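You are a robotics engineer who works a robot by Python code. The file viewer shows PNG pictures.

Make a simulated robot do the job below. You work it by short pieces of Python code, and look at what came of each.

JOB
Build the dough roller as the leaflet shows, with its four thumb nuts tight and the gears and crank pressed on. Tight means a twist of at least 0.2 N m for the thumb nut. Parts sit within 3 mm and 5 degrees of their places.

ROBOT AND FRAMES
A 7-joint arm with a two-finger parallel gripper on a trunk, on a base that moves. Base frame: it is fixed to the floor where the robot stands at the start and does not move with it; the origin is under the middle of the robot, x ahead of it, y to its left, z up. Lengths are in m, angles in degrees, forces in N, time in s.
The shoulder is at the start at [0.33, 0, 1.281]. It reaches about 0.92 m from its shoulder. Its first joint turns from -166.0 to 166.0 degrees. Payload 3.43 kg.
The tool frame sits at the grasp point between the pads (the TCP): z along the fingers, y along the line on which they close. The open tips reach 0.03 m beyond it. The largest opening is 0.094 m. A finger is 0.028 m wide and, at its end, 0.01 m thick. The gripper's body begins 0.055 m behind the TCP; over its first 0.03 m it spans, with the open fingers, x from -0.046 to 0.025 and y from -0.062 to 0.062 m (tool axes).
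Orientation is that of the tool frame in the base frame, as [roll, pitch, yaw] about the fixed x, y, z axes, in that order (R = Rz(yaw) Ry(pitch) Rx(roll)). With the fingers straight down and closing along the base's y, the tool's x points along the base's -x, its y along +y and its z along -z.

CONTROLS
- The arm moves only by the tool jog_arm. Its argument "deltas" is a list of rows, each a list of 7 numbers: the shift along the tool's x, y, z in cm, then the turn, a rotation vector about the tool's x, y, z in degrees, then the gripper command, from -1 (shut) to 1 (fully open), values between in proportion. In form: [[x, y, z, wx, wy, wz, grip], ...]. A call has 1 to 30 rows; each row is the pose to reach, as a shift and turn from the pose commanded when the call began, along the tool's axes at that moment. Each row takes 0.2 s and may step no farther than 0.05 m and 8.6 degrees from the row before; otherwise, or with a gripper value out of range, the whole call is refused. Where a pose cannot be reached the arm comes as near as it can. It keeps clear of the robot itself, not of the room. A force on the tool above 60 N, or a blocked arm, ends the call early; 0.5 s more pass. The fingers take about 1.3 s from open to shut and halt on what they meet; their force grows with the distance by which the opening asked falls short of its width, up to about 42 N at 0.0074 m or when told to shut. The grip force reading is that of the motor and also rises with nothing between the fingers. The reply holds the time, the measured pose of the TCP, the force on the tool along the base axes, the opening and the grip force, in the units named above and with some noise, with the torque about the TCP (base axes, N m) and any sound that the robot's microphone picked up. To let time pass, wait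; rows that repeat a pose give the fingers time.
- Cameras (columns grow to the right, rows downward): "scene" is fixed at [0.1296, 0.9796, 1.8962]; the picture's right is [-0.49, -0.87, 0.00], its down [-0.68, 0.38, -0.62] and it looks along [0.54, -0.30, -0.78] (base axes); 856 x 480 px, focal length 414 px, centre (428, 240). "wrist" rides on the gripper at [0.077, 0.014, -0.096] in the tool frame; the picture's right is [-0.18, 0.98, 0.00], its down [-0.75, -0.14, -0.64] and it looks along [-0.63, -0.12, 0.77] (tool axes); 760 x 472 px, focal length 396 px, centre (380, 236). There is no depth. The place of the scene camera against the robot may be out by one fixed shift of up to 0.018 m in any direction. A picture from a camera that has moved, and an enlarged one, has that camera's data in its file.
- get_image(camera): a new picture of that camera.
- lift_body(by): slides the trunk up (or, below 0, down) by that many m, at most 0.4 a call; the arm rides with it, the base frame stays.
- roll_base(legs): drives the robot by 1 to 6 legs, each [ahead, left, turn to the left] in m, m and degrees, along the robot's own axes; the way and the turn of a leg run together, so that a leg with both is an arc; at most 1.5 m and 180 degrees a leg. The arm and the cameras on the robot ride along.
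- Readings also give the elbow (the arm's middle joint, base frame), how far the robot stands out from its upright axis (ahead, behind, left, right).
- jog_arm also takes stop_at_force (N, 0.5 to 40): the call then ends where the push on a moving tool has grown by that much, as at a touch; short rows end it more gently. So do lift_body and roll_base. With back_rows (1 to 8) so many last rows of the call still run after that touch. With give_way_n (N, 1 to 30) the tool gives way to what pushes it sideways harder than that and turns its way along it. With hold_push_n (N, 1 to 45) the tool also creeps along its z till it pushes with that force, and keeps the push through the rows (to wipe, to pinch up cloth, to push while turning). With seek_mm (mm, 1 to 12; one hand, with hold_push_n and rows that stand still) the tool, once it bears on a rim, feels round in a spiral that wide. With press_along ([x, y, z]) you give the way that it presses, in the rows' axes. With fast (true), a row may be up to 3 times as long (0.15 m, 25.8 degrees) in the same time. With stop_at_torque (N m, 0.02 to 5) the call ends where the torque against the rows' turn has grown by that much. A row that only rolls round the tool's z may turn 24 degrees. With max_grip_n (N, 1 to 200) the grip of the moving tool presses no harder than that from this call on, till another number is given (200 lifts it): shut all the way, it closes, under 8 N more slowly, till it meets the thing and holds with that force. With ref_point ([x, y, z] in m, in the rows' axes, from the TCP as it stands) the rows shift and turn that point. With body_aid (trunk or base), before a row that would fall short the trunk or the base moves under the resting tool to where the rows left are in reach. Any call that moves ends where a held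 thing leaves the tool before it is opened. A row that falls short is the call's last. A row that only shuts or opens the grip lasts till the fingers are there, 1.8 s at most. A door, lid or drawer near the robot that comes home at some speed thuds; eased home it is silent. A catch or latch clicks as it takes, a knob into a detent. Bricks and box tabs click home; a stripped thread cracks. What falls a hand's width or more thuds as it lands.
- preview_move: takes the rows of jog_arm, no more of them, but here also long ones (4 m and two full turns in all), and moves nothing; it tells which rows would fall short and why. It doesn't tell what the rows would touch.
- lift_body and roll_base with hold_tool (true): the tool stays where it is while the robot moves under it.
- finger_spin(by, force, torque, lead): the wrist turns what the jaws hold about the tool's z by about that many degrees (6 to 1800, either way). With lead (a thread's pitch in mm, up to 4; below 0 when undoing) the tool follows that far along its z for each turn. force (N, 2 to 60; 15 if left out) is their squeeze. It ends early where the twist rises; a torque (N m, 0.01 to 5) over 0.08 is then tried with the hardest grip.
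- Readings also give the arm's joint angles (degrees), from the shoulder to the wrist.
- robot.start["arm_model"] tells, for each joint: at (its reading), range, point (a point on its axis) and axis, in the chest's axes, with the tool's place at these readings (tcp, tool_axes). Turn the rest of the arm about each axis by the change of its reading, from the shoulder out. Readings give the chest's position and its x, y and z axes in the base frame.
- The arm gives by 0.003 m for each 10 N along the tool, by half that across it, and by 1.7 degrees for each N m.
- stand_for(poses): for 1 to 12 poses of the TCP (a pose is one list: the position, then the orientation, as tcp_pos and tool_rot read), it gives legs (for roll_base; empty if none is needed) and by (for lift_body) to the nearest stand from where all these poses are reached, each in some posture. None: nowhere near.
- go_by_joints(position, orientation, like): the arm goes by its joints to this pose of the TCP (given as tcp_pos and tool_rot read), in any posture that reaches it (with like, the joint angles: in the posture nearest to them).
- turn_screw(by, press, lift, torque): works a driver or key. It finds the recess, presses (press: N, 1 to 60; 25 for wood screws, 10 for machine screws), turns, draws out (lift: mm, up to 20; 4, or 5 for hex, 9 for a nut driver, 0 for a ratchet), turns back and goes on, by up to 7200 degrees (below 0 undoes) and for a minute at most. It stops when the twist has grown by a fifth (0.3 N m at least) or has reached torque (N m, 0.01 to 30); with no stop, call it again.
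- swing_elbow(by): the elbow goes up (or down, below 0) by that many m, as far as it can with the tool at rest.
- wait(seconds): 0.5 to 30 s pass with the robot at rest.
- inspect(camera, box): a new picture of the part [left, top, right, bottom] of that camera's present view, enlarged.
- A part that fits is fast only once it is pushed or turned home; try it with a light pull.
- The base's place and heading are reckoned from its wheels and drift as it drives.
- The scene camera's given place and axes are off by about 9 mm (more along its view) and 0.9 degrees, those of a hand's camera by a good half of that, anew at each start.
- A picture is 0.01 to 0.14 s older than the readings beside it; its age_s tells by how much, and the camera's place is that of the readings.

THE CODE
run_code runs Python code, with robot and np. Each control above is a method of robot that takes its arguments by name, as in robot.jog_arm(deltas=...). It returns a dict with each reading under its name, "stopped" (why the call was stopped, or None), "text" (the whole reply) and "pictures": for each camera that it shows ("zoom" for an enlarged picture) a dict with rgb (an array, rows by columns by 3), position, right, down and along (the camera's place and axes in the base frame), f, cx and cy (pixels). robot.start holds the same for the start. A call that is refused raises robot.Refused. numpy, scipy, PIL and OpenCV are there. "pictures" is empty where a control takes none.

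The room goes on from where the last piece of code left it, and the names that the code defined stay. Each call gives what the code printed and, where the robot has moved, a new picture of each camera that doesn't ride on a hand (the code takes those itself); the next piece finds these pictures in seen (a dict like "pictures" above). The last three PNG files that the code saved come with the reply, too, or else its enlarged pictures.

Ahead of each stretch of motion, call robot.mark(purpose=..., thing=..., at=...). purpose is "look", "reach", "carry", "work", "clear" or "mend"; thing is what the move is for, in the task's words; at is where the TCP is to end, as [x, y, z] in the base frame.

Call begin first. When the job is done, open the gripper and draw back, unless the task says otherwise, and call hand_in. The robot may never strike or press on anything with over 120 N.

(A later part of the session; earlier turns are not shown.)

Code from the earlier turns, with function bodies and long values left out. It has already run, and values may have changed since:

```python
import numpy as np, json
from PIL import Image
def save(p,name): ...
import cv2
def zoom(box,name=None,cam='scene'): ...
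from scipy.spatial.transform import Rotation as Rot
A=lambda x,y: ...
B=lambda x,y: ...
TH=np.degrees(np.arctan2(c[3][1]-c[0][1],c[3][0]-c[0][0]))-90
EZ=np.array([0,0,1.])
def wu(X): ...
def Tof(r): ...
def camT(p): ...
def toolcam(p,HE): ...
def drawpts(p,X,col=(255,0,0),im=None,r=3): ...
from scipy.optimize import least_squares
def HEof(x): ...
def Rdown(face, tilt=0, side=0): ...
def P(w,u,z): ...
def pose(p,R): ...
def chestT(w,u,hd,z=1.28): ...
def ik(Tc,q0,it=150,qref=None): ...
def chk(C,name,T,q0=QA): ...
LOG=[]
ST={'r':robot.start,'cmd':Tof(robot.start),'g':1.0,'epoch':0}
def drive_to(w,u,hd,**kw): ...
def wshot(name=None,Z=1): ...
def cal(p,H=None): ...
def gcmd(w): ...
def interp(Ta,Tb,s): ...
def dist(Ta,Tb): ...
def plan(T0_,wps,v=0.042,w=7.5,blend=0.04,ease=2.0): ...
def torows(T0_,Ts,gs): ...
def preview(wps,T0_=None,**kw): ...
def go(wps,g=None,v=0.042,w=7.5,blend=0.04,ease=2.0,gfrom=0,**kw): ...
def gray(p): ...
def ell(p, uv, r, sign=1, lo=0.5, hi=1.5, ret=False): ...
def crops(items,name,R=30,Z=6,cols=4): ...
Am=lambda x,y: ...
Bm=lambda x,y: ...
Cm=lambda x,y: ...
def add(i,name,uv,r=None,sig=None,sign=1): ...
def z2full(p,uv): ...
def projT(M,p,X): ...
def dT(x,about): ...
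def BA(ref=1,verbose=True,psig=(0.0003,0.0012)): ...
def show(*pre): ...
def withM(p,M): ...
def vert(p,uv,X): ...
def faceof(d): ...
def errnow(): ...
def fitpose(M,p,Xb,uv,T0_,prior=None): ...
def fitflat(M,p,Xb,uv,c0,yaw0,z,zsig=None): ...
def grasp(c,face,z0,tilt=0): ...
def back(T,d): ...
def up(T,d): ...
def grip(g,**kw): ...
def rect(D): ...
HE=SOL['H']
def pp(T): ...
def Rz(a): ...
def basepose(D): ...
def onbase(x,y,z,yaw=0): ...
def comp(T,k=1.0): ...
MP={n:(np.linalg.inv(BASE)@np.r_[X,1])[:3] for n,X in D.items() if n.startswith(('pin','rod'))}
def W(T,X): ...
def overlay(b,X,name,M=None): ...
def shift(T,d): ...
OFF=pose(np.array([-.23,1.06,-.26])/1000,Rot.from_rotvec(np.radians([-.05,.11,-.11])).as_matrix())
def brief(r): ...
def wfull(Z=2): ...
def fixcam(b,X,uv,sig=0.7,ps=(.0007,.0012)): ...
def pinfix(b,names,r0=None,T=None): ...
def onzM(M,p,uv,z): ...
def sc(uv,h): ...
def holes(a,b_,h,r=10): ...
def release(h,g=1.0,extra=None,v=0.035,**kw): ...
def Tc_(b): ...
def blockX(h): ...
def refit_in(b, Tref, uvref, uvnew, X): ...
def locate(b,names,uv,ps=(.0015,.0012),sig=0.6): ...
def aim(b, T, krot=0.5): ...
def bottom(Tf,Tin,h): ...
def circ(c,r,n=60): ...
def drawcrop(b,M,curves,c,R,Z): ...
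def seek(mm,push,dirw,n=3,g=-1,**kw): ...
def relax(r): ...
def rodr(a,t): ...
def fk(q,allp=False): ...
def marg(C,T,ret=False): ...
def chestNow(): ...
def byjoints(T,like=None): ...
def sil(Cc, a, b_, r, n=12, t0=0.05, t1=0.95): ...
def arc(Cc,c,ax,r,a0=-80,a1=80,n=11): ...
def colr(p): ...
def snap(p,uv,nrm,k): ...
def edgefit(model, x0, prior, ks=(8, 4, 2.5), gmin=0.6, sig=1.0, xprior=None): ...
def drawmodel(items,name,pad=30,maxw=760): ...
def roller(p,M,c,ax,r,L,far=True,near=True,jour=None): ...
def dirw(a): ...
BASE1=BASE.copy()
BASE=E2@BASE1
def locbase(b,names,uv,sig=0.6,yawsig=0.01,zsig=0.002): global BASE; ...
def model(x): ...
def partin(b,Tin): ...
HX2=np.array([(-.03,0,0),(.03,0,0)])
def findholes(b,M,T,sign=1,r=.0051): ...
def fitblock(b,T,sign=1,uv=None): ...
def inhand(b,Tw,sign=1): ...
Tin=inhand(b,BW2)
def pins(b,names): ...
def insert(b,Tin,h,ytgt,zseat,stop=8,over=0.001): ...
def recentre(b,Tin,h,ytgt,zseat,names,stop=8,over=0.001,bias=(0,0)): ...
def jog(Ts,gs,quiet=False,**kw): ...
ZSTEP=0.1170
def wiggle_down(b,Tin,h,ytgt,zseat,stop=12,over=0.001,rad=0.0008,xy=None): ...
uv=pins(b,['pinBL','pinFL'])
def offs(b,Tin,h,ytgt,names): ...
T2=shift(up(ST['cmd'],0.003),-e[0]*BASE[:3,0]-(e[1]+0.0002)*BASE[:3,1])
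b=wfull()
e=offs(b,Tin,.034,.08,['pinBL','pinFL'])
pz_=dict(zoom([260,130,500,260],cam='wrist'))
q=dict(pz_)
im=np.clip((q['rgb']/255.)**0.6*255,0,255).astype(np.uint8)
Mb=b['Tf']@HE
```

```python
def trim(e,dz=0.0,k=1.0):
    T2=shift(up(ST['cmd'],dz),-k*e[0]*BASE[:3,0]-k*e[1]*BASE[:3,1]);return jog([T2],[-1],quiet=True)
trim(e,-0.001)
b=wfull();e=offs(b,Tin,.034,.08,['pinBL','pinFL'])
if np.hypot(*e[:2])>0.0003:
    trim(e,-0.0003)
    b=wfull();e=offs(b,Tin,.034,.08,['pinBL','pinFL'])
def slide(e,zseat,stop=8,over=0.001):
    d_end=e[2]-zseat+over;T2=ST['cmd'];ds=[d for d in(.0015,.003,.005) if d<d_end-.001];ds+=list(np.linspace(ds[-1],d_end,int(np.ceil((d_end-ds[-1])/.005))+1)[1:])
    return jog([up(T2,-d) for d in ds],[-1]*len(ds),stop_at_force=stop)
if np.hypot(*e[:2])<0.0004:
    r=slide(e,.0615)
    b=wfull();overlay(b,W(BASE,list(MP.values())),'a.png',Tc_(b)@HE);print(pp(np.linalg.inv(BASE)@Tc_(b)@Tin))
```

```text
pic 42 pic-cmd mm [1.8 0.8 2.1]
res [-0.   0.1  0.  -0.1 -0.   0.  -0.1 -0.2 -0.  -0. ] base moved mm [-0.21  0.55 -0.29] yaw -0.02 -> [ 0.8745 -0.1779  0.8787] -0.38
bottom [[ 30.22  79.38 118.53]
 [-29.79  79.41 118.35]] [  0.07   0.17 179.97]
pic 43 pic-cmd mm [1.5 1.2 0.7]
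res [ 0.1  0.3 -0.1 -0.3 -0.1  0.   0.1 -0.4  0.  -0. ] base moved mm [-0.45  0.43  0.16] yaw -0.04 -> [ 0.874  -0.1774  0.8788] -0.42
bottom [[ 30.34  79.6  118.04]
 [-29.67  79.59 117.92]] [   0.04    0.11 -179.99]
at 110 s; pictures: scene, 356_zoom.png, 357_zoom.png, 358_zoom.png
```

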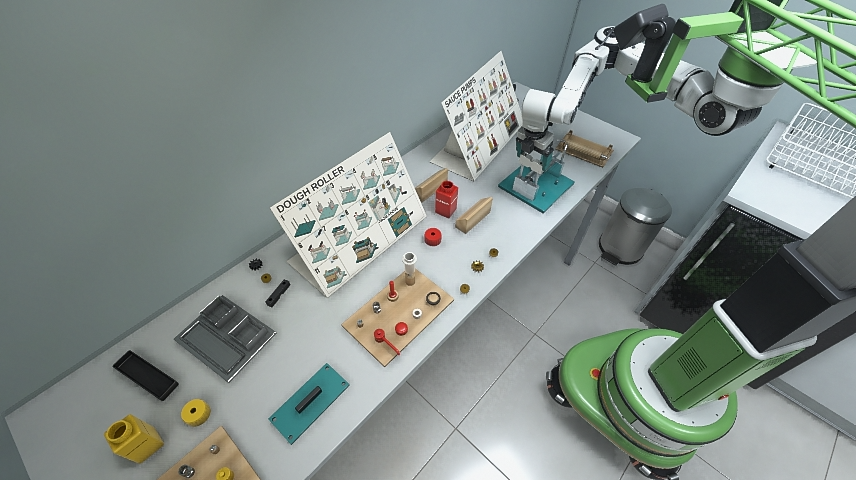

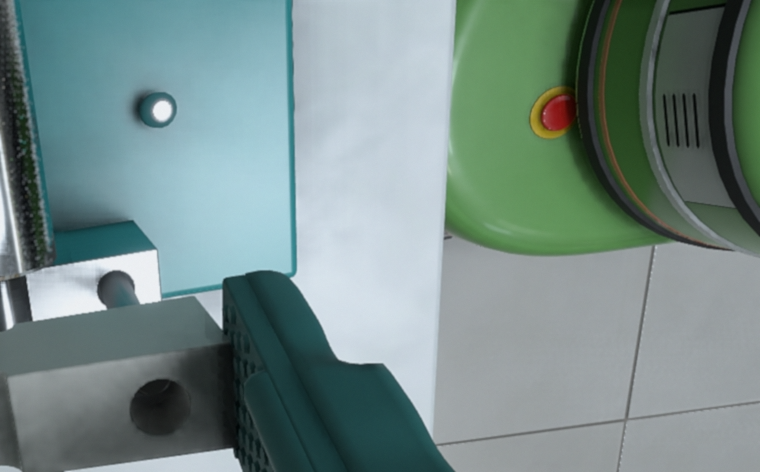

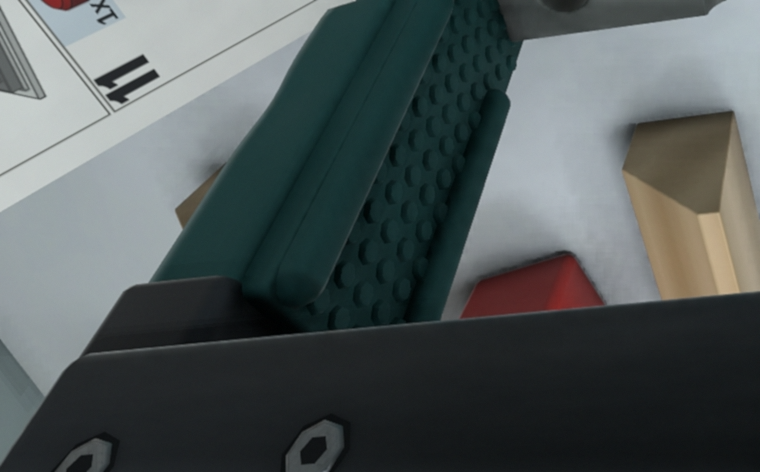

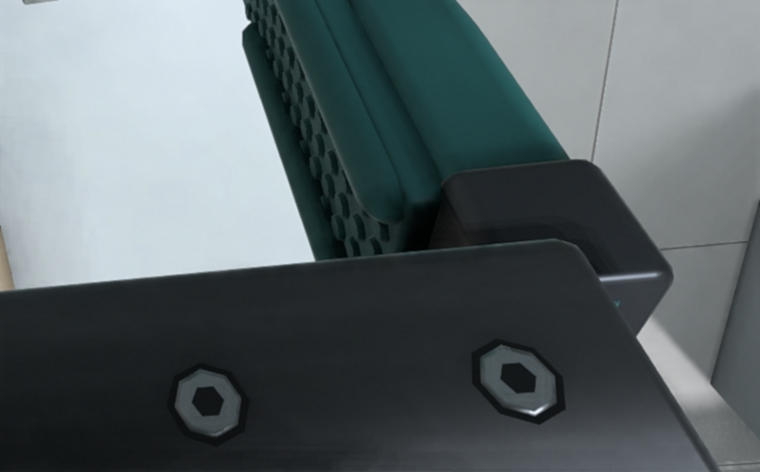

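```python
def ease_past(e,zseat,zstep=0.1165,stop=10,over=0.001,rad=0.0006,k=(1,1),n=12,span=0.0025):
    T2=shift(ST['cmd'],-k[0]*e[0]*BASE[:3,0]-k[1]*e[1]*BASE[:3,1]);d1=e[2]-zstep-0.0008;d_end=e[2]-zseat+over;Ts=[]
    if d1>0.002: Ts+=[up(T2,-d) for d in np.r_[0.001,np.linspace(0.001,d1,int(np.ceil(d1/0.005))+1)[1:]]]
    for j in range(n):
        a=np.radians(72*j);Ts.append(shift(up(T2,-d1-span*(j+1)/n),rad*min(1,(j+1)/3)*(np.cos(a)*BASE[:3,0]+np.sin(a)*BASE[:3,1])))
    d2=d1+span+0.001
    if d_end>d2: Ts+=[up(T2,-d) for d in np.linspace(d2,d_end,int(np.ceil((d_end-d2)/0.005))+1)]
    else: Ts.append(up(T2,-d_end))
    return jog(Ts,[-1]*len(Ts),stop_at_force=stop)
r=ease_past(e,.0615,k=(1,0.3))
b=wfull();overlay(b,W(BASE,list(MP.values())),'a.png',Tc_(b)@HE);print(pp(np.linalg.inv(BASE)@Tc_(b)@Tin))
```

```text
t=115.0 wu=[ 0.8749 -0.0923  0.9901] rot=[179.9, -15.6, -72.9] F=[0.0, 0.0, -1.5] M=[-0.01, 0.01, 0.01] w=0.0831 gf=41.4
  q=[-14.1, 86.2, -103.8, 120.9, 83.6, -95.2, 14.8] elbow=[ 0.86 -0.37  1.26] chestz=1.2892 
  off target mm [-0.8  0.9 -0.6] deg [-0.22 -0.13 -0.27]
pic 44 pic-cmd mm [ 0.5 -0.1  1.8]
(array([-0.08, 79.71, 94.51]), array([  0.13,   0.08, 179.9 ]))
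at 115 s; pictures: scene, a.png
```

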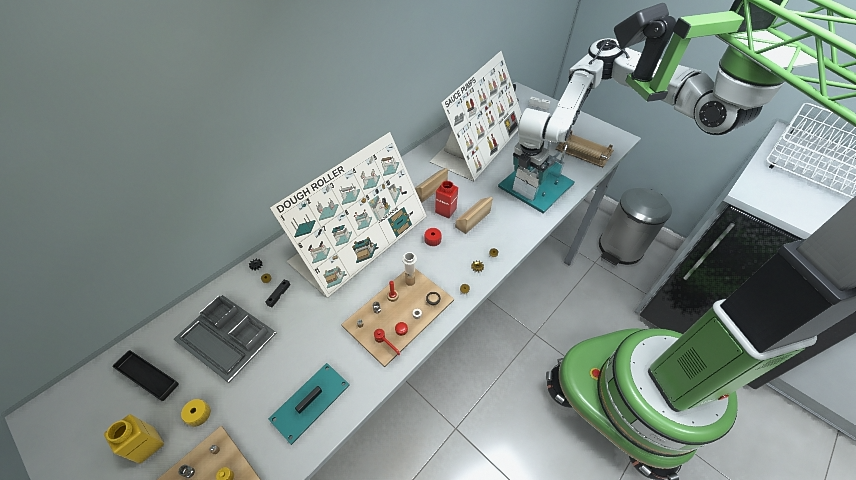

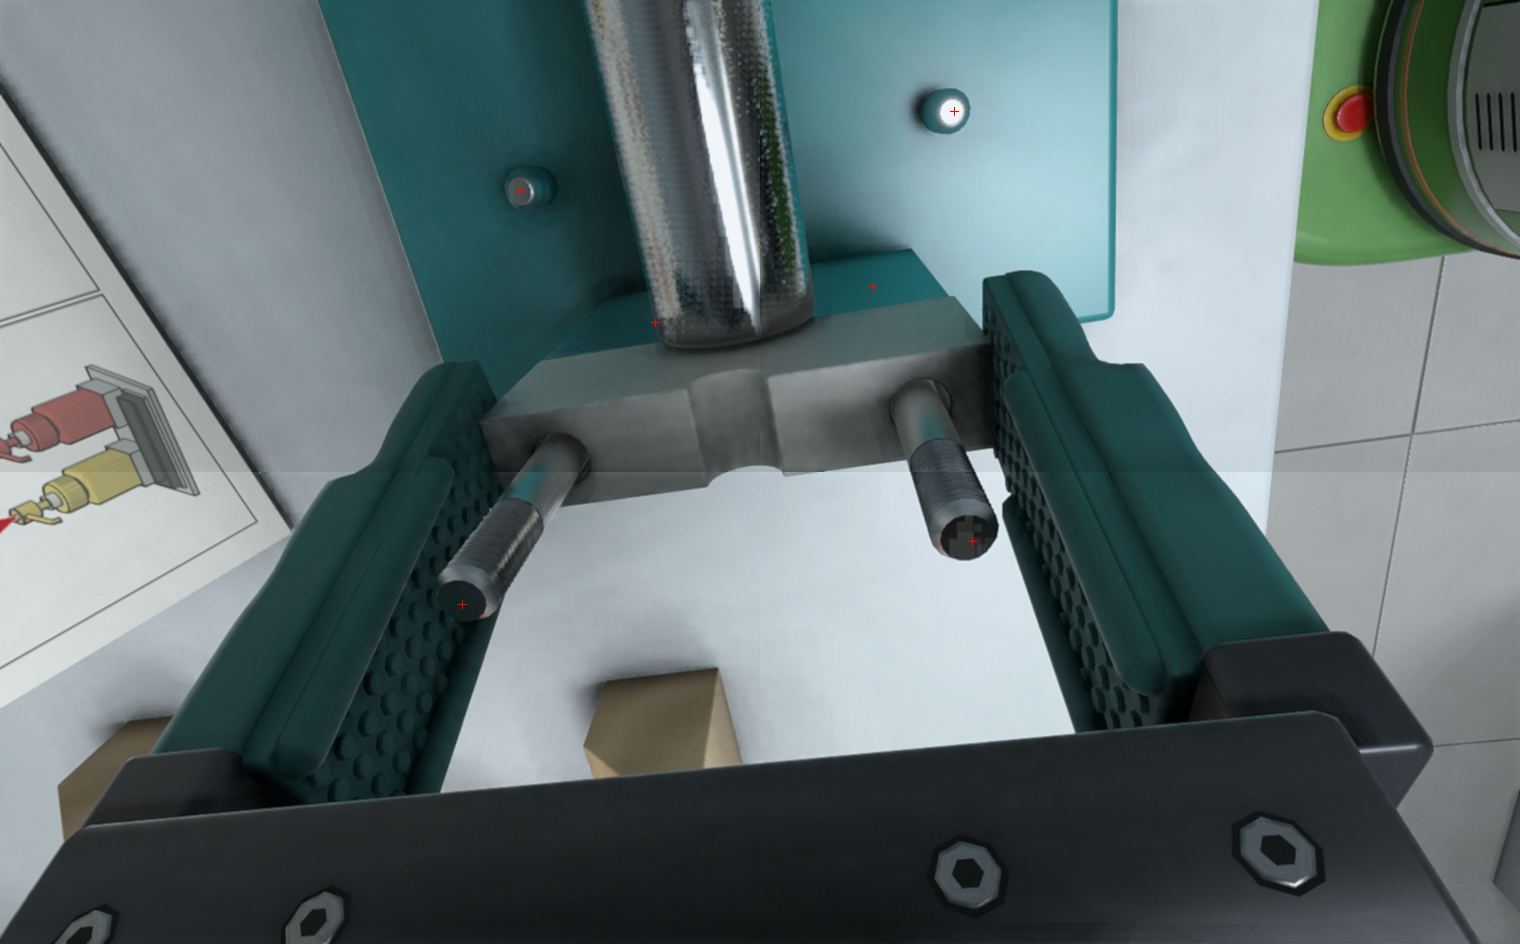

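```python
robot.mark(purpose='clear',thing='white bearing block',at=up(ST['cmd'],0.085)[:3,3].tolist())
release(0.085)
E2=BASE@np.linalg.inv(BASE1);E2[2,3]=0
cW=W(E2,P(1.1427,-.6127,.8937));fW=19.45+90
Tg=grasp(cW,fW,0.018,-15)
robot.mark(purpose='reach',thing='second white bearing block',at=Tg[:3,3].tolist())
way=[pose(P(.93,-.33,1.08),Rdown(95,-15)),pose(P(1.10,-.59,1.03),Rdown(107,-15)),up(Tg,0.07)]
preview(way+[Tg],blend=0.06)
go(way,blend=[0.1,0.04])
b=wfull();BW=pose(cW,Rz(TH+fW+90));overlay(b,W(BW,HX2),'a.png',Tc_(b)@HE)
```

```text
t=117.1 wu=[ 0.8746 -0.0935  1.0771] rot=[179.9, -15.5, -72.7] F=[-0.3, -0.9, -0.5] M=[-0.01, -0.01, 0.0] w=0.0938 gf=0.0
  q=[-13.6, 94.9, -96.8, 123.2, 94.5, -96.6, 14.9] elbow=[ 0.86 -0.38  1.33] chestz=1.2979 
  off target mm [-1.2 -0.2  1.4] deg [-0.13 -0.1  -0.07]
19 every row is in reach
t=121.1 wu=[ 1.1402 -0.6058  0.9808] rot=[179.7, -14.9, -52.8] F=[-0.5, -0.3, -0.1] M=[0.0, 0.02, 0.02] w=0.0938 gf=0.1
  q=[11.1, 83.1, -104.8, 53.8, 77.6, -72.7, -93.8] elbow=[ 0.79 -0.52  1.25] chestz=1.3043 
  off target mm [-1.  -0.  -0.1] deg [-0.23  0.29  0.14]
pic 45 pic-cmd mm [ 0.3 -0.8 -0.5]
at 121 s; pictures: scene, a.png
```

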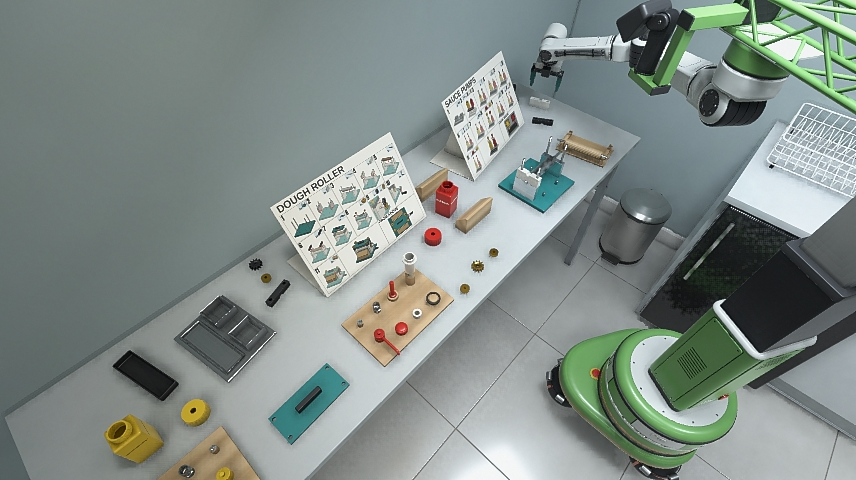

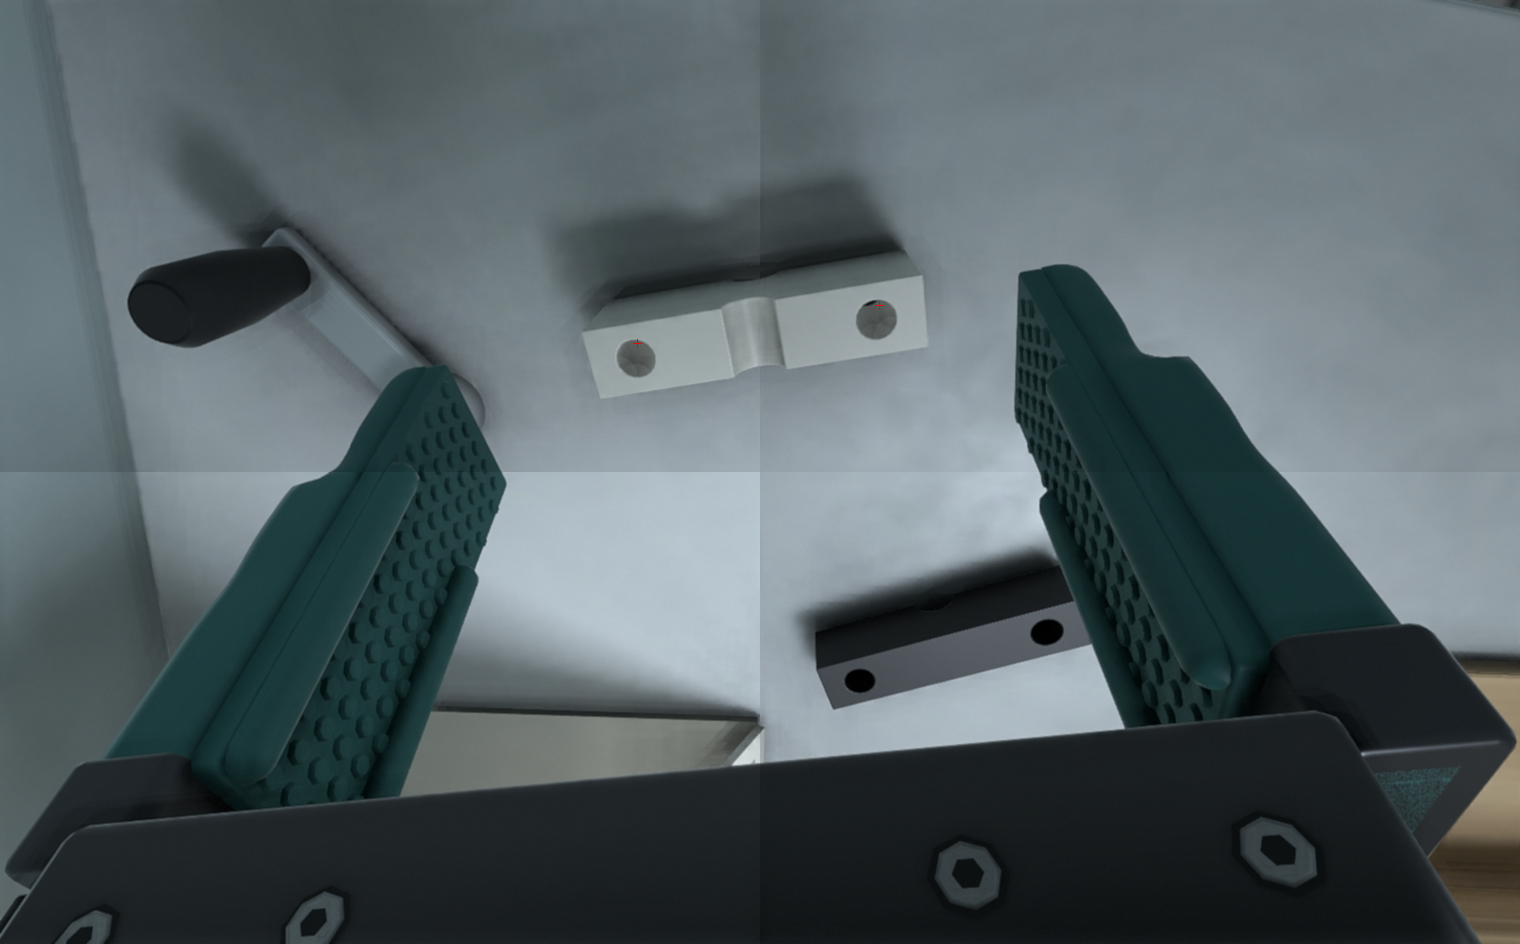

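```python
M=Tc_(b)@HE
BW=fitblock(b,BW,uv=np.array([ell(b,(636,358),19),ell(b,(876,319),20)]))
hub=onzM(M,b,(487,410),.865);print('hub edge in block frame',(np.linalg.inv(BW)@np.r_[hub,1])[:3].round(3))
CA=[onzM(M,b,ell(b,q,14),.876) for q in[(860,680),(1047,631)]];print(wu(CA[0]),wu(CA[1]),np.linalg.norm(CA[0]-CA[1]))
assert abs((np.linalg.inv(BW)@np.r_[hub,1])[0])>0.068
Tg=grasp(BW[:3,3],faceof(BW[:3,0])-90,0.018,-15)
go([up(Tg,0.03),Tg],v=0.02,blend=0.015)
b=wfull();BW2=fitblock(b,BW);save(b,'b.png')
assert np.linalg.norm(BW2[:3,3]-BW[:3,3])<0.003
grip(-1)
b=wfull();Tin=inhand(b,BW2);bref=b
Tt=onbase(0,-.08,.1375+.033+.005,180)@np.linalg.inv(Tin);print(wu(Tt[:3,3]),faceof(-Tt[:3,0]))
robot.mark(purpose='carry',thing='second white bearing block',at=up(Tt,-.0805)[:3,3].tolist())
T0c=ST['cmd']
go([up(T0c,0.07),pose(P(.93,-.40,1.085),Rdown(95,-15)),up(Tt,0.014),Tt],v=0.04,blend=[0.04,0.08,0.012])
b=wfull();overlay(b,W(BASE,list(MP.values())),'a.png',Tc_(b)@HE)
```

```text
block [ 1.1415 -0.6066  0.8942] -160.16 moved mm [-0.1  3.6  0.5] [ 0.1 -0.  -0.1  0.   0.3]
hub edge in block frame [-0.086 -0.016 -0.029]
[ 1.0883 -0.4944  0.876 ] [ 1.0353 -0.5252  0.876 ] 0.061304730516430046
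t=122.7 wu=[ 1.1406 -0.6011  0.9111] rot=[179.7, -14.9, -52.8] F=[0.2, 0.2, 0.1] M=[-0.01, -0.01, -0.01] w=0.0938 gf=0.1
  q=[6.2, 76.1, -105.0, 43.3, 75.3, -67.3, -96.9] elbow=[ 0.8  -0.49  1.21] chestz=1.3043 
  off target mm [-0.4  1.1 -0.3] deg [-0.23  0.29 -0.25]
pic 46 pic-cmd mm [-0.2  0.8 -1.5]
block [ 1.1408 -0.6073  0.896 ] -158.75 moved mm [-0.7 -0.7  1.8] [ 0.1 -0.  -0.1  0.   0.9]
t=123.8 wu=[ 1.1401 -0.601   0.9112] rot=[179.7, -14.8, -52.5] F=[0.1, 0.5, -0.3] M=[0.0, -0.04, 0.02] w=0.083 gf=42.4
  q=[6.5, 76.1, -105.0, 43.8, 75.1, -67.4, -97.0] elbow=[ 0.8  -0.49  1.21] chestz=1.3042 ['mean force: [0.0, -0.19, -0.42]']
  off target mm [-0.9  1.1 -0.2] deg [-0.15  0.35  0.05]
pic 47 pic-cmd mm [ 0.5  0.7 -0.4]
block [ 1.1415 -0.6062  0.8956] -158.64 moved mm [ 0.6  1.2 -0.4] [-0.   0.   0.  -0.  -0.2]
in hand (array([-0.07, -0.17, 16.51]), array([165.04,  -0.63,  88.67]))
[ 0.8735 -0.2532  1.0703] 88.20074045861472
t=127.6 wu=[ 0.873  -0.2534  1.0692] rot=[179.6, -14.9, -74.3] F=[0.8, 0.3, -1.9] M=[-0.01, 0.03, 0.02] w=0.083 gf=42.1
  q=[11.9, 94.6, -99.1, 136.2, 88.1, -95.4, 4.3] elbow=[ 0.79 -0.52  1.33] chestz=1.3029 
  off target mm [-1.5  0.1 -0.9] deg [-0.09  0.18 -0.07]
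pic 48 pic-cmd mm [-1.1  0.5  0.7]
at 128 s; pictures: scene, b.png, a.png
```

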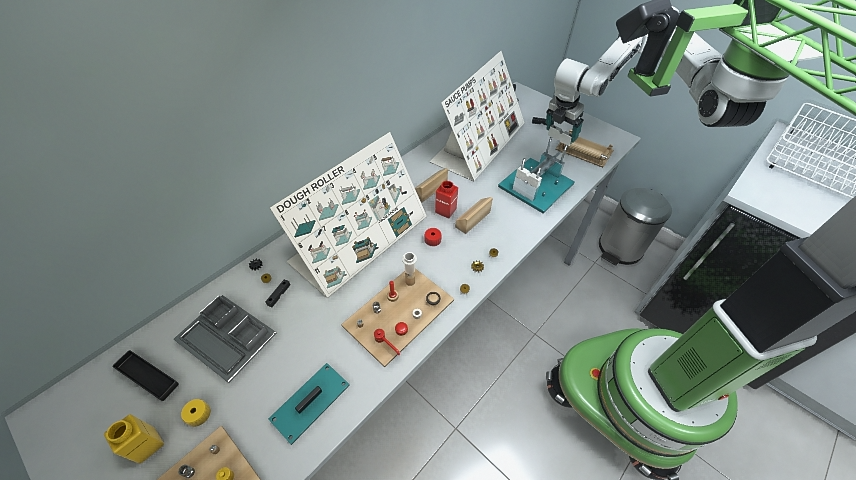

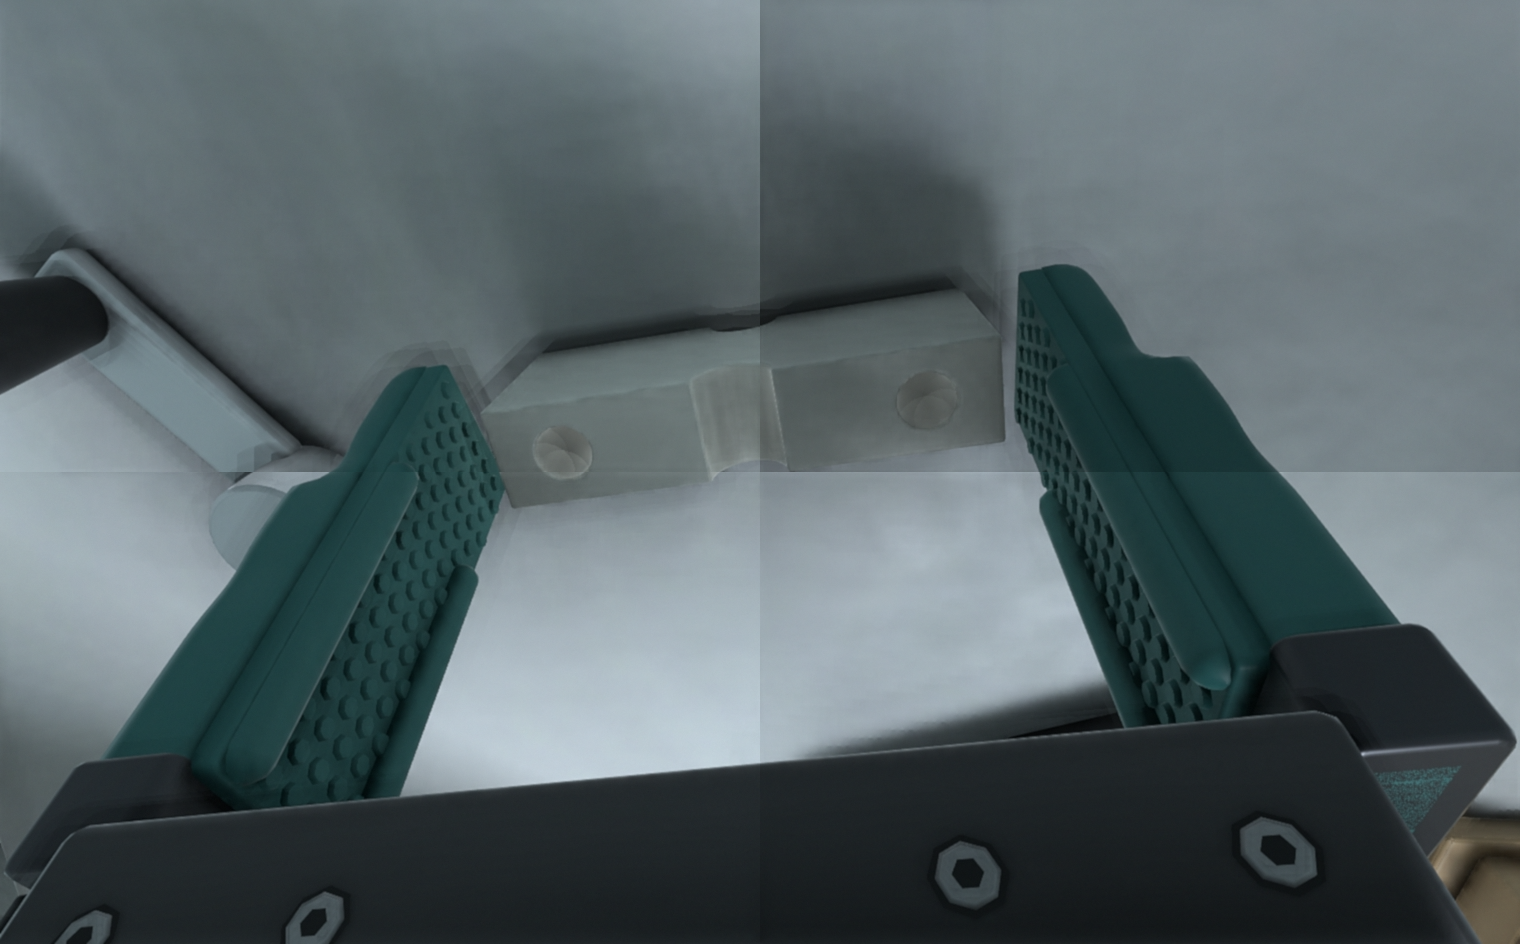

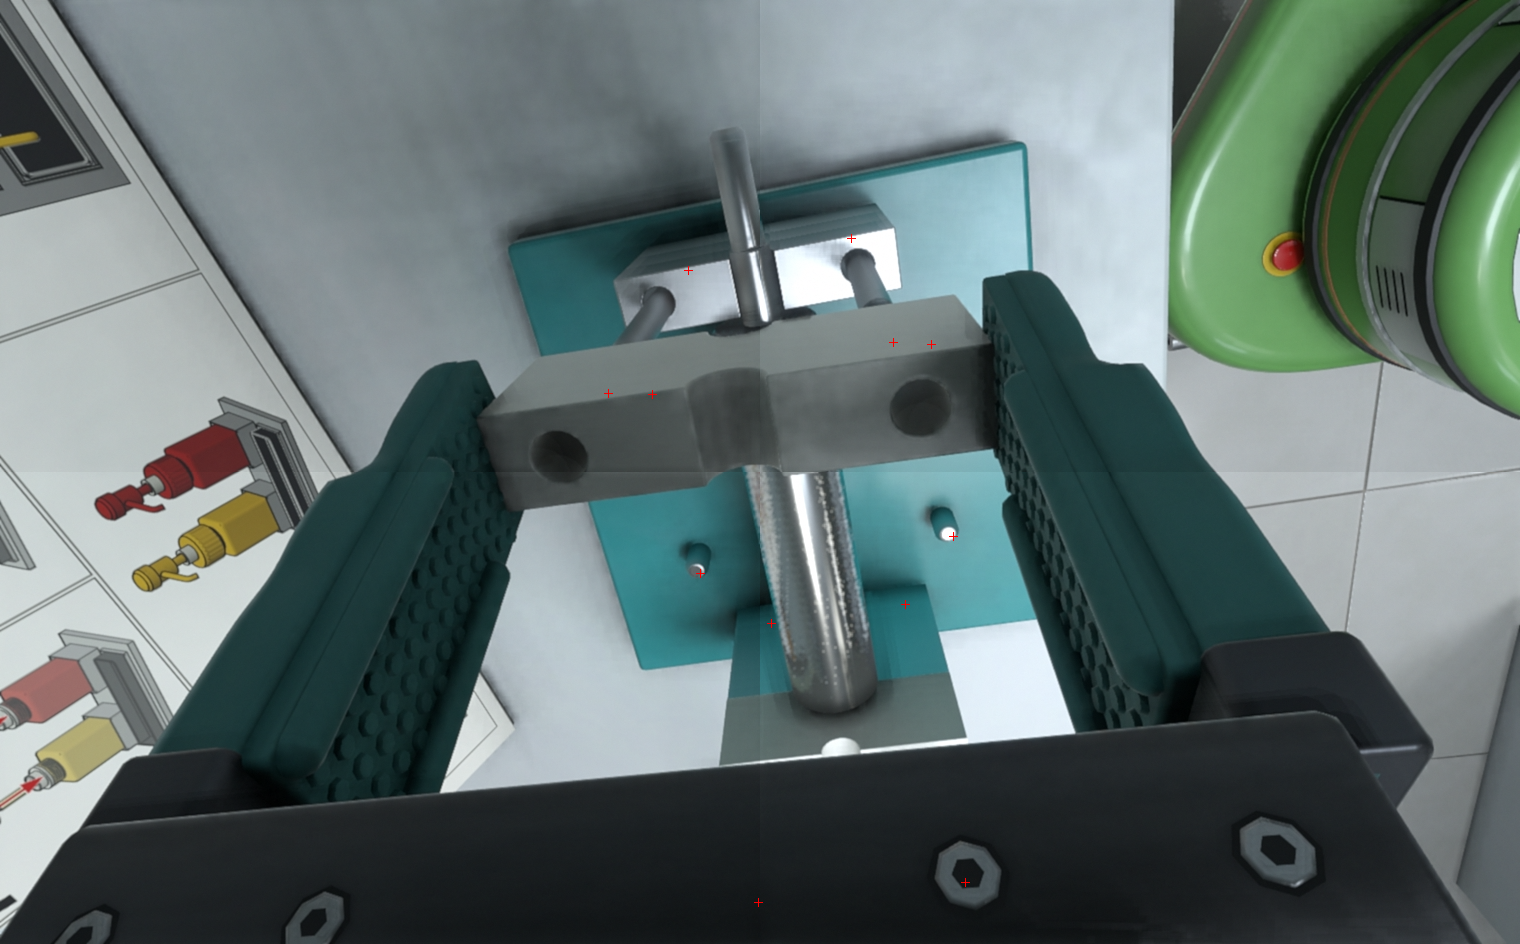

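```python
hn=np.array([ell(b,(559,457),28),ell(b,(919,407),29)]);print(hn,findholes(LOG[44],HE,np.linalg.inv(Tc_(LOG[36]))@BW2*0+pose([0,0,.018],Tin[:3,:3])) if False else LOG[36]['holes'])
Tprior=pose(np.array([0,0,.0175]),Rot.from_euler('xyz',[165.04,-0.2,90],degrees=True).as_matrix())
Tin,res=fitpose(HE,b,HX2,hn,Tprior,prior=[.003,.003,.003,.001,.002,.02]);print(pp(Tin),res.round(1))
def line3(a,b_,n=10): return np.linspace(a,b_,n)
def plate_edges(s,d):
    # s=+1: camera beyond the left end, -1: beyond the right end; d=(hx,hy,ztop)
    hx,hy,z=d[:3]
    return [line3([-hx+.01,s*d[1],-.0185],[-.012,s*d[1],-.0185]),line3([.012,s*d[1],-.0185],[hx-.01,s*d[1],-.0185]),line3([s*-hx,s*(hy-.006),z],[s*-hx,s*(hy-.04),z],8),line3([s*hx,s*(hy-.006),z],[s*hx,s*(hy-.035),z],8),line3([s*-hx,-s*.04,z],[s*-hx,-s*(hy-.008),z],8),line3([s*-(hx-.006),-s*d[3],z],[s*-.062,-s*d[3],z],5),line3([s*(hx-.012),-s*d[3],z],[s*.062,-s*d[3],z],5)]
def model(x): return [(LOG[i],LOG[i]['Tf']@HE,W(BASE1,X)) for i in(22,23) for X in plate_edges(1,[x[0],x[1],.001,x[2]])]
x,sd=edgefit(model,[.0935,.1025,.1025],[.003]*3,ks=(8,4,2));print(x,sd);PD=[x[0],x[1],.001,x[2]]
drawmodel(model(x)[:7]+[(b,Tc_(b)@HE,W(BASE,X)) for X in plate_edges(-1,PD)],'a.png',maxw=900)
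crops([(b,q) for q in projT(Tc_(b)@HE,b,W(BASE,[MP['pinBL'],MP['pinFL']]))],'b.png',R=20,Z=9,cols=2)
```

```text
[[559.4337 456.7009]
 [919.949  407.6479]] [[561.4357 457.7142]
 [919.874  406.2832]]
(array([ 0.26, -0.01, 17.62]), array([165.04,  -0.08,  90.45])) [ 0.   0.1 -0.  -0.1 -0.   0.1 -0.  -0.  -0.  -0.4]
edgefit n 108 median |res| 0.25 >2px 0
[0.0936 0.0999 0.0973] [0.0001 0.0001 0.0001]
at 128 s; pictures: a.png, b.png
```

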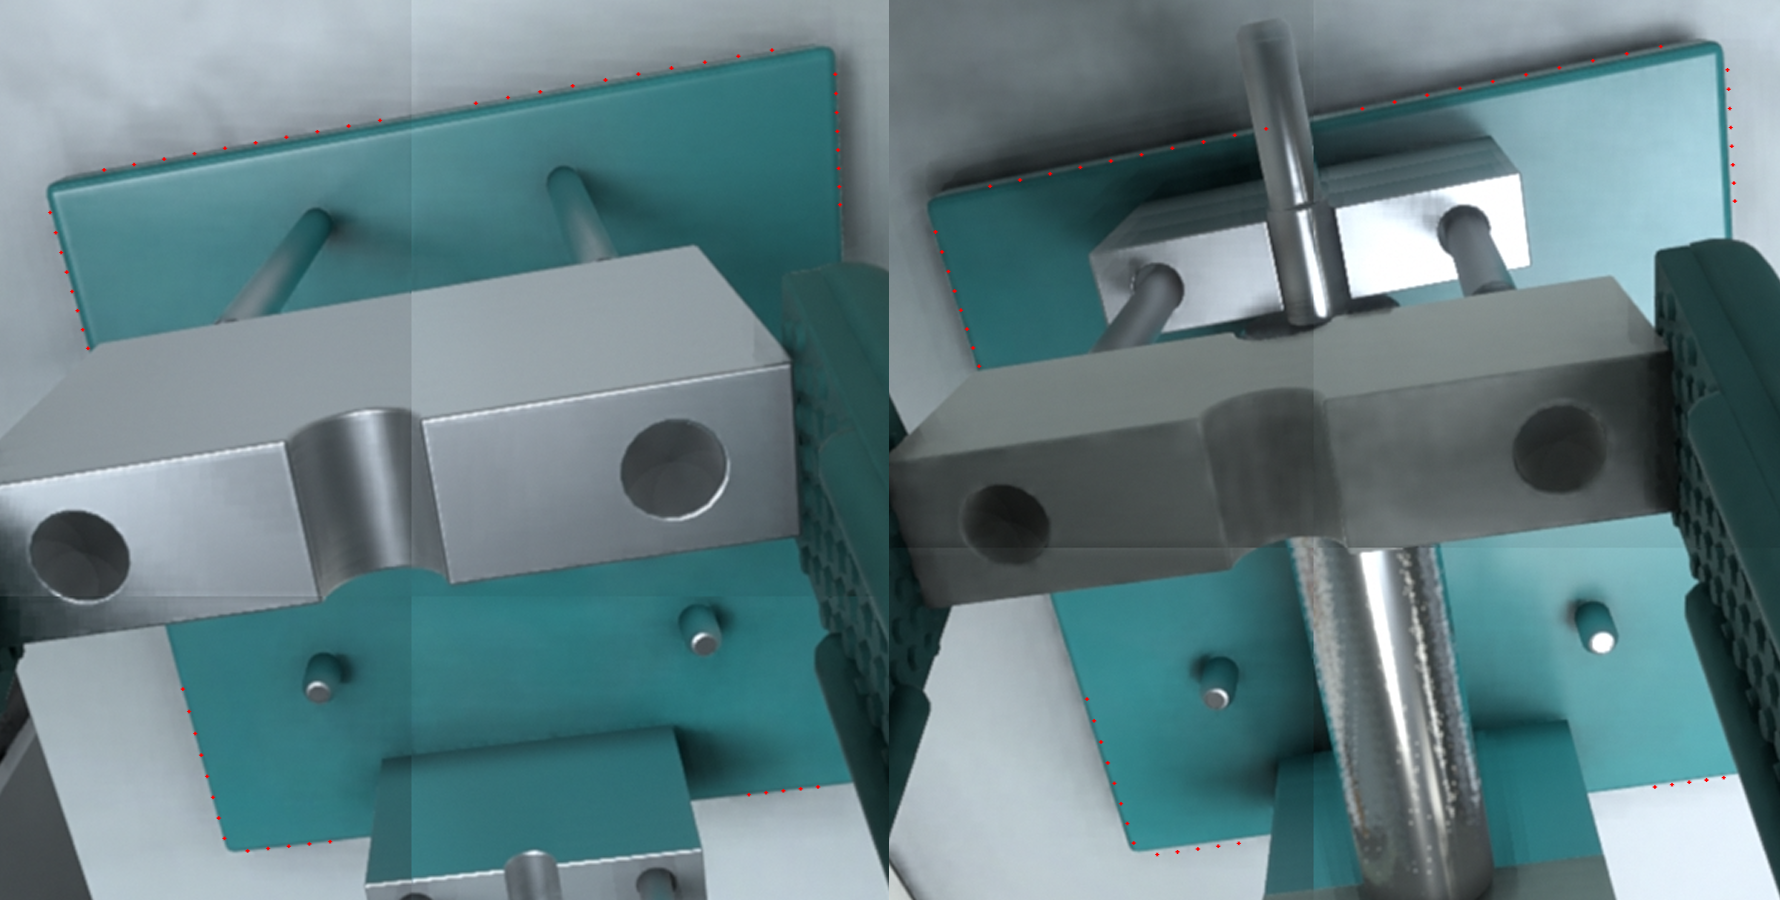

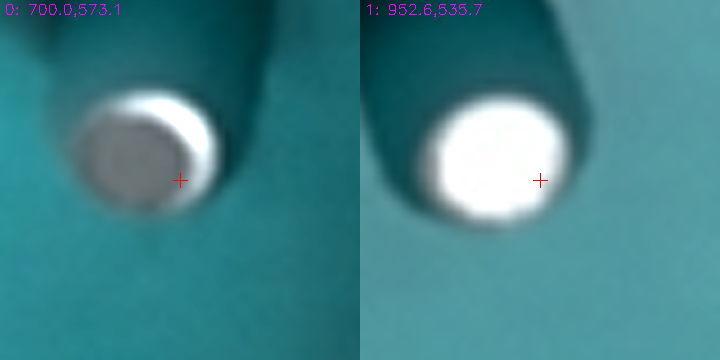

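```python
def edgefit(model,x0,prior,ks=(8,4,2.5),gmin=0.6,sig=1.0,xprior=None,extra=None):
    x=np.array(x0,float);prior=np.array(prior,float);xp=np.array(x0 if xprior is None else xprior,float)
    for k in ks:
        tg=[]
        for p,M,X in model(x):
            uv=projT(M,p,X);t=np.gradient(uv,axis=0);nr=np.c_[-t[:,1],t[:,0]];nr/=np.linalg.norm(nr,axis=1)[:,None]+1e-12
            q,g=snap(p,uv,nr,k);Hh,Ww=p['rgb'].shape[:2]
            ok=(g>gmin)&(uv[:,0]>3)&(uv[:,0]<Ww-4)&(uv[:,1]>3)&(uv[:,1]<Hh-4);tg.append((q,nr,ok))
        def f(x): return np.concatenate([((projT(M,p,X)-q)*nr).sum(1)[ok]/sig for(p,M,X),(q,nr,ok) in zip(model(x),tg)]+[extra(x) if extra else []]+[(x-xp)/prior])
        s=least_squares(f,x,x_scale=prior,loss='cauchy',f_scale=1.0);x=s.x
    sd=np.sqrt(np.diag(np.linalg.pinv(s.jac.T@s.jac)));n=len(s.fun)-len(x)
    print('edgefit n',n,'median |res|',np.median(np.abs(s.fun[:n])).round(2),'>2px',(np.abs(s.fun[:n])>2).sum());return x,sd
def locbase2(b,edges,names=(),uv=(),sig=0.6,yawsig=0.005,ks=(8,4,2),name=None):
    global BASE
    T=Tc_(b);X=np.array([MP[n] if isinstance(n,str) else n for n in names]);B0=BASE
    def Bf(x): return dT(np.r_[x[:3],0,0,x[3]],B0[:3,3])@B0
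    def Tf(x): return dT(np.r_[0,0,0,x[4:6],0],T[:3,3])@T
    def model(x):
        M=Tf(x)@HE;Bm_=Bf(x);Cb=W(np.linalg.inv(Bm_),M[:3,3]);return [(b,M,W(Bm_,E)) for E in(edges(Cb) if callable(edges) else edges)]
    ex=(lambda x:((projT(Tf(x)@HE,b,W(Bf(x),X))-np.array(uv))/sig).ravel()) if len(names) else None
    x,sd=edgefit(model,np.zeros(6),[.005,.005,.002,yawsig,.0012,.0012],ks=ks,extra=ex)
    if name: drawmodel(model(x),name,maxw=900)
    BASE=Bf(x);b['Tf']=Tf(x)
    print('base moved mm',(wu(x[:3])*1000).round(2),'+-',(sd[:3]*1000).round(2),'yaw',np.degrees(x[3]).round(2),'->',wu(BASE[:3,3]),faceof(BASE[:3,0]).round(2),ex(x).round(1) if ex else '')
def rodsil(Cb,y,z0,z1,xs=(-.03,.03),n=5): return [X for sx in xs for X in sil(Cb,np.array([sx,y,z0]),np.array([sx,y,z1]),.004,n,0,1)]
def offs2(b,Tin,h,ytgt):
    T=partin(b,Tin);bt=W(T,[[-.03,0,-h],[.03,0,-h]]);print('bottom',(bt*1000).round(2),pp(T)[1]);return bt.mean(0)-[0,ytgt,0],(pp(T)[1][2]+90)%180-90
uvp=projT(Tc_(b)@HE,b,W(BASE,[MP['pinBL'],MP['pinFL']]))+[(-5.2,-2),(-4.5,-2.3)]
locbase2(b,lambda Cb:plate_edges(-1,PD)[2:]+rodsil(Cb,-.08,.075,.10),['pinBL','pinFL'],uvp,name='a.png')
e,yaw=offs2(b,Tin,.033,-.08)
def correct(e,yaw,Tin,dz):
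    T2=shift(ST['cmd'],-e[0]*BASE[:3,0]-e[1]*BASE[:3,1]+dz*EZ);return dT(np.r_[0,0,0,0,0,-np.radians(yaw)],(T2@Tin)[:3,3])@T2
T2=correct(e,yaw,Tin,-0.0015)
go([T2,up(T2,-(e[2]-0.0015-0.120))],v=0.005,w=2,ease=1,blend=0.001,stop_at_force=8)
b=wfull()
locbase2(b,lambda Cb:plate_edges(-1,PD)[2:]+rodsil(Cb,-.08,.072,.085),['pinBL','pinFL'],pins(b,['pinBL','pinFL']),sig=1.5,name='b.png')
e,yaw=offs2(b,Tin,.033,-.08)
```

```text
edgefit n 56 median |res| 0.11 >2px 1
base moved mm [ 1.53 -0.83 -0.53] +- [0.17 0.2  0.25] yaw -0.4 -> [ 0.8756 -0.1783  0.8783] -0.82 [ 1.6 -1.   0.2  2.2]
bottom [[ 28.65 -80.77 141.96]
 [-31.32 -79.13 142.17]] [  0.2   -0.21 178.43]
t=129.1 wu=[ 0.8745 -0.2528  1.0482] rot=[179.4, -15.0, -72.7] F=[0.3, -0.7, -1.2] M=[0.01, 0.02, 0.02] w=0.083 gf=42.5
  q=[11.5, 92.9, -102.9, 135.5, 84.0, -93.9, 2.7] elbow=[ 0.79 -0.53  1.32] chestz=1.3063 
  off target mm [-1.3  0.7  0.2] deg [-0.25  0.34 -0.09]
pic 49 pic-cmd mm [0.4 0.6 1.3]
edgefit n 52 median |res| 0.08 >2px 1
base moved mm [-1.42  0.83 -0.77] +- [0.17 0.19 0.22] yaw 0.41 -> [ 0.8742 -0.1774  0.8775] -0.42 [ 1.3  0.9 -0.1  0.9]
bottom [[ 30.8  -80.84 120.6 ]
 [-29.19 -80.59 120.91]] [  0.08  -0.29 179.76]
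at 129 s; pictures: scene, a.png, b.png
```

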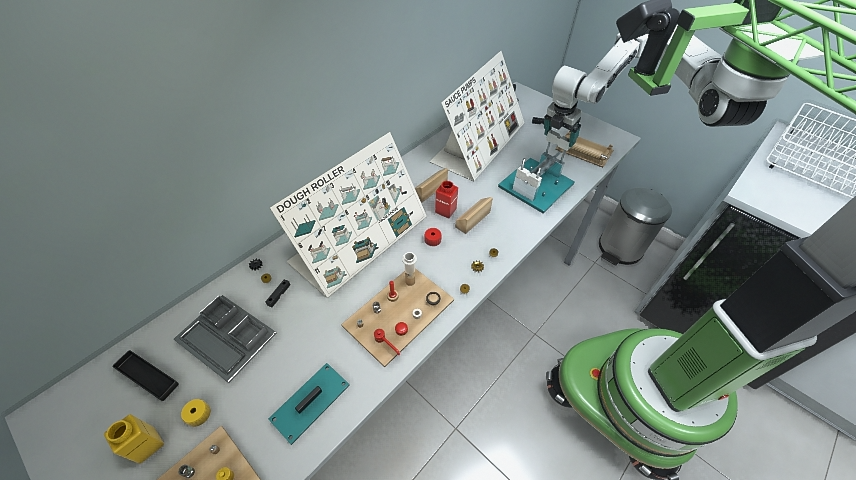

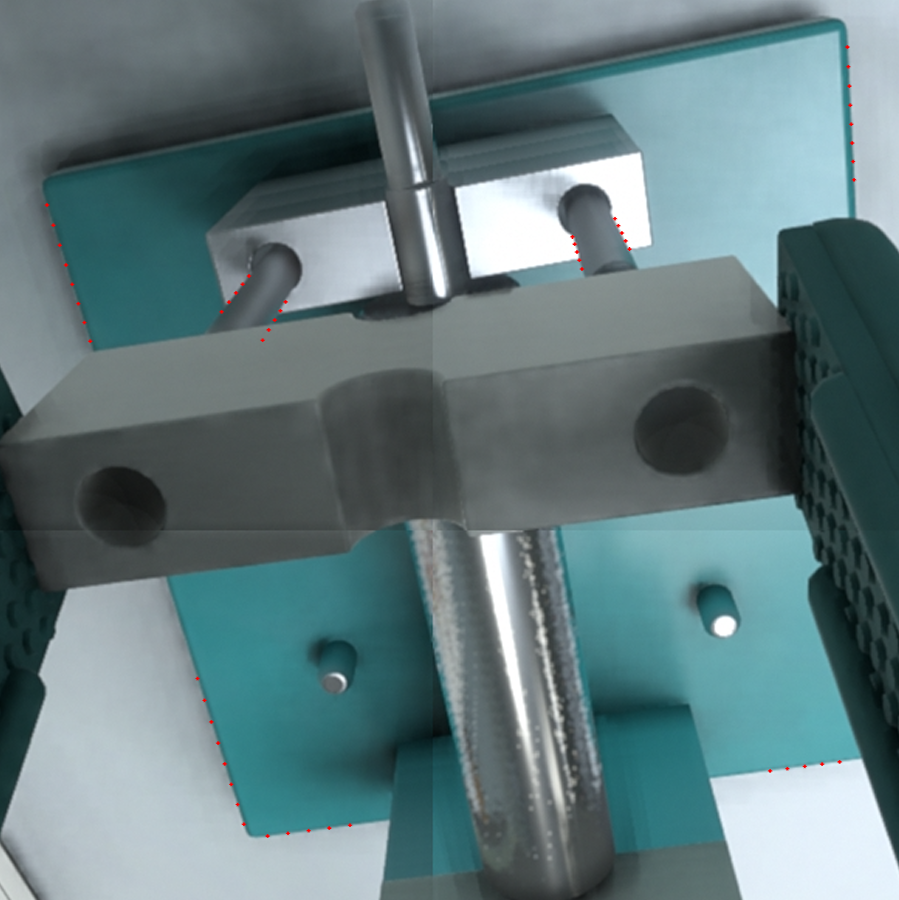

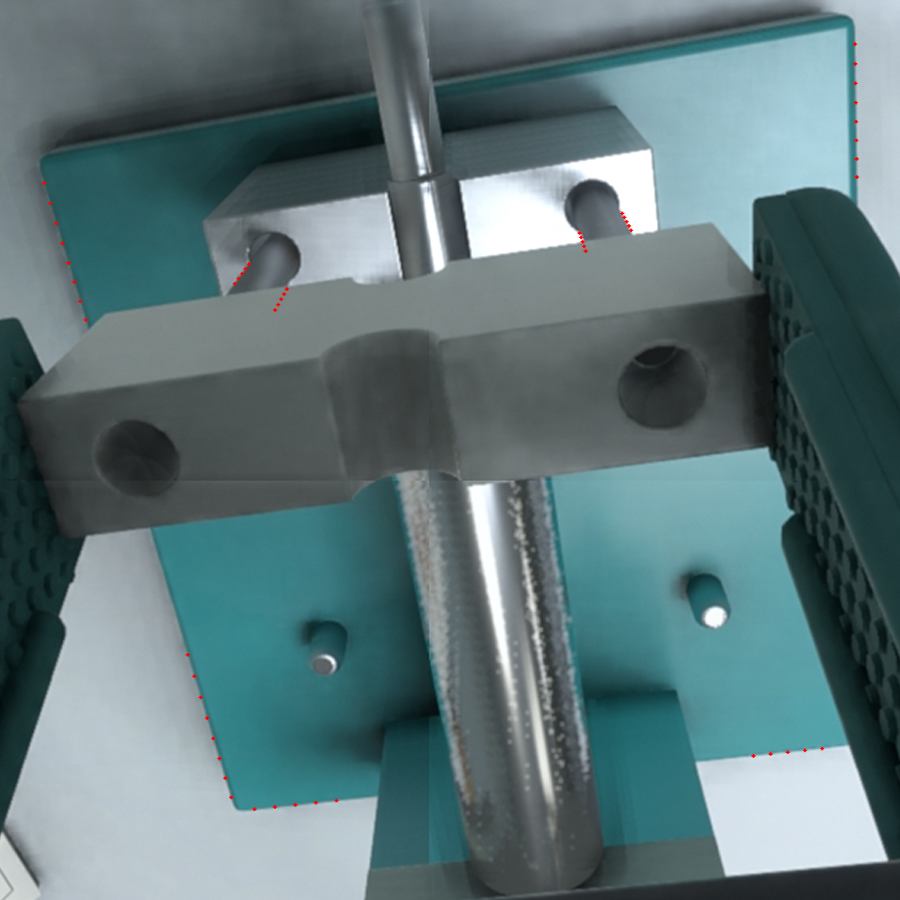

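```python
r=ease_past(e,.0615,zstep=0.1178,k=(1,0.8))
b=wfull();overlay(b,W(BASE,list(MP.values())),'a.png',Tc_(b)@HE);print(pp(np.linalg.inv(BASE)@Tc_(b)@Tin))
```

```text
t=134.7 wu=[ 0.8736 -0.2524  0.9891] rot=[179.6, -15.0, -72.7] F=[0.0, -0.9, 0.4] M=[0.03, -0.11, -0.03] w=0.083 gf=41.9
  q=[10.3, 87.7, -111.3, 132.9, 74.6, -91.2, 3.3] elbow=[ 0.79 -0.52  1.28] chestz=1.3062 
  off target mm [-1.4  0.6  1.3] deg [-0.19  0.15 -0.04]
pic 50 pic-cmd mm [1.  1.  1.3]
(array([  0.21, -80.13,  93.51]), array([  0.2 ,  -0.12, 179.67]))
at 135 s; pictures: scene, a.png
```

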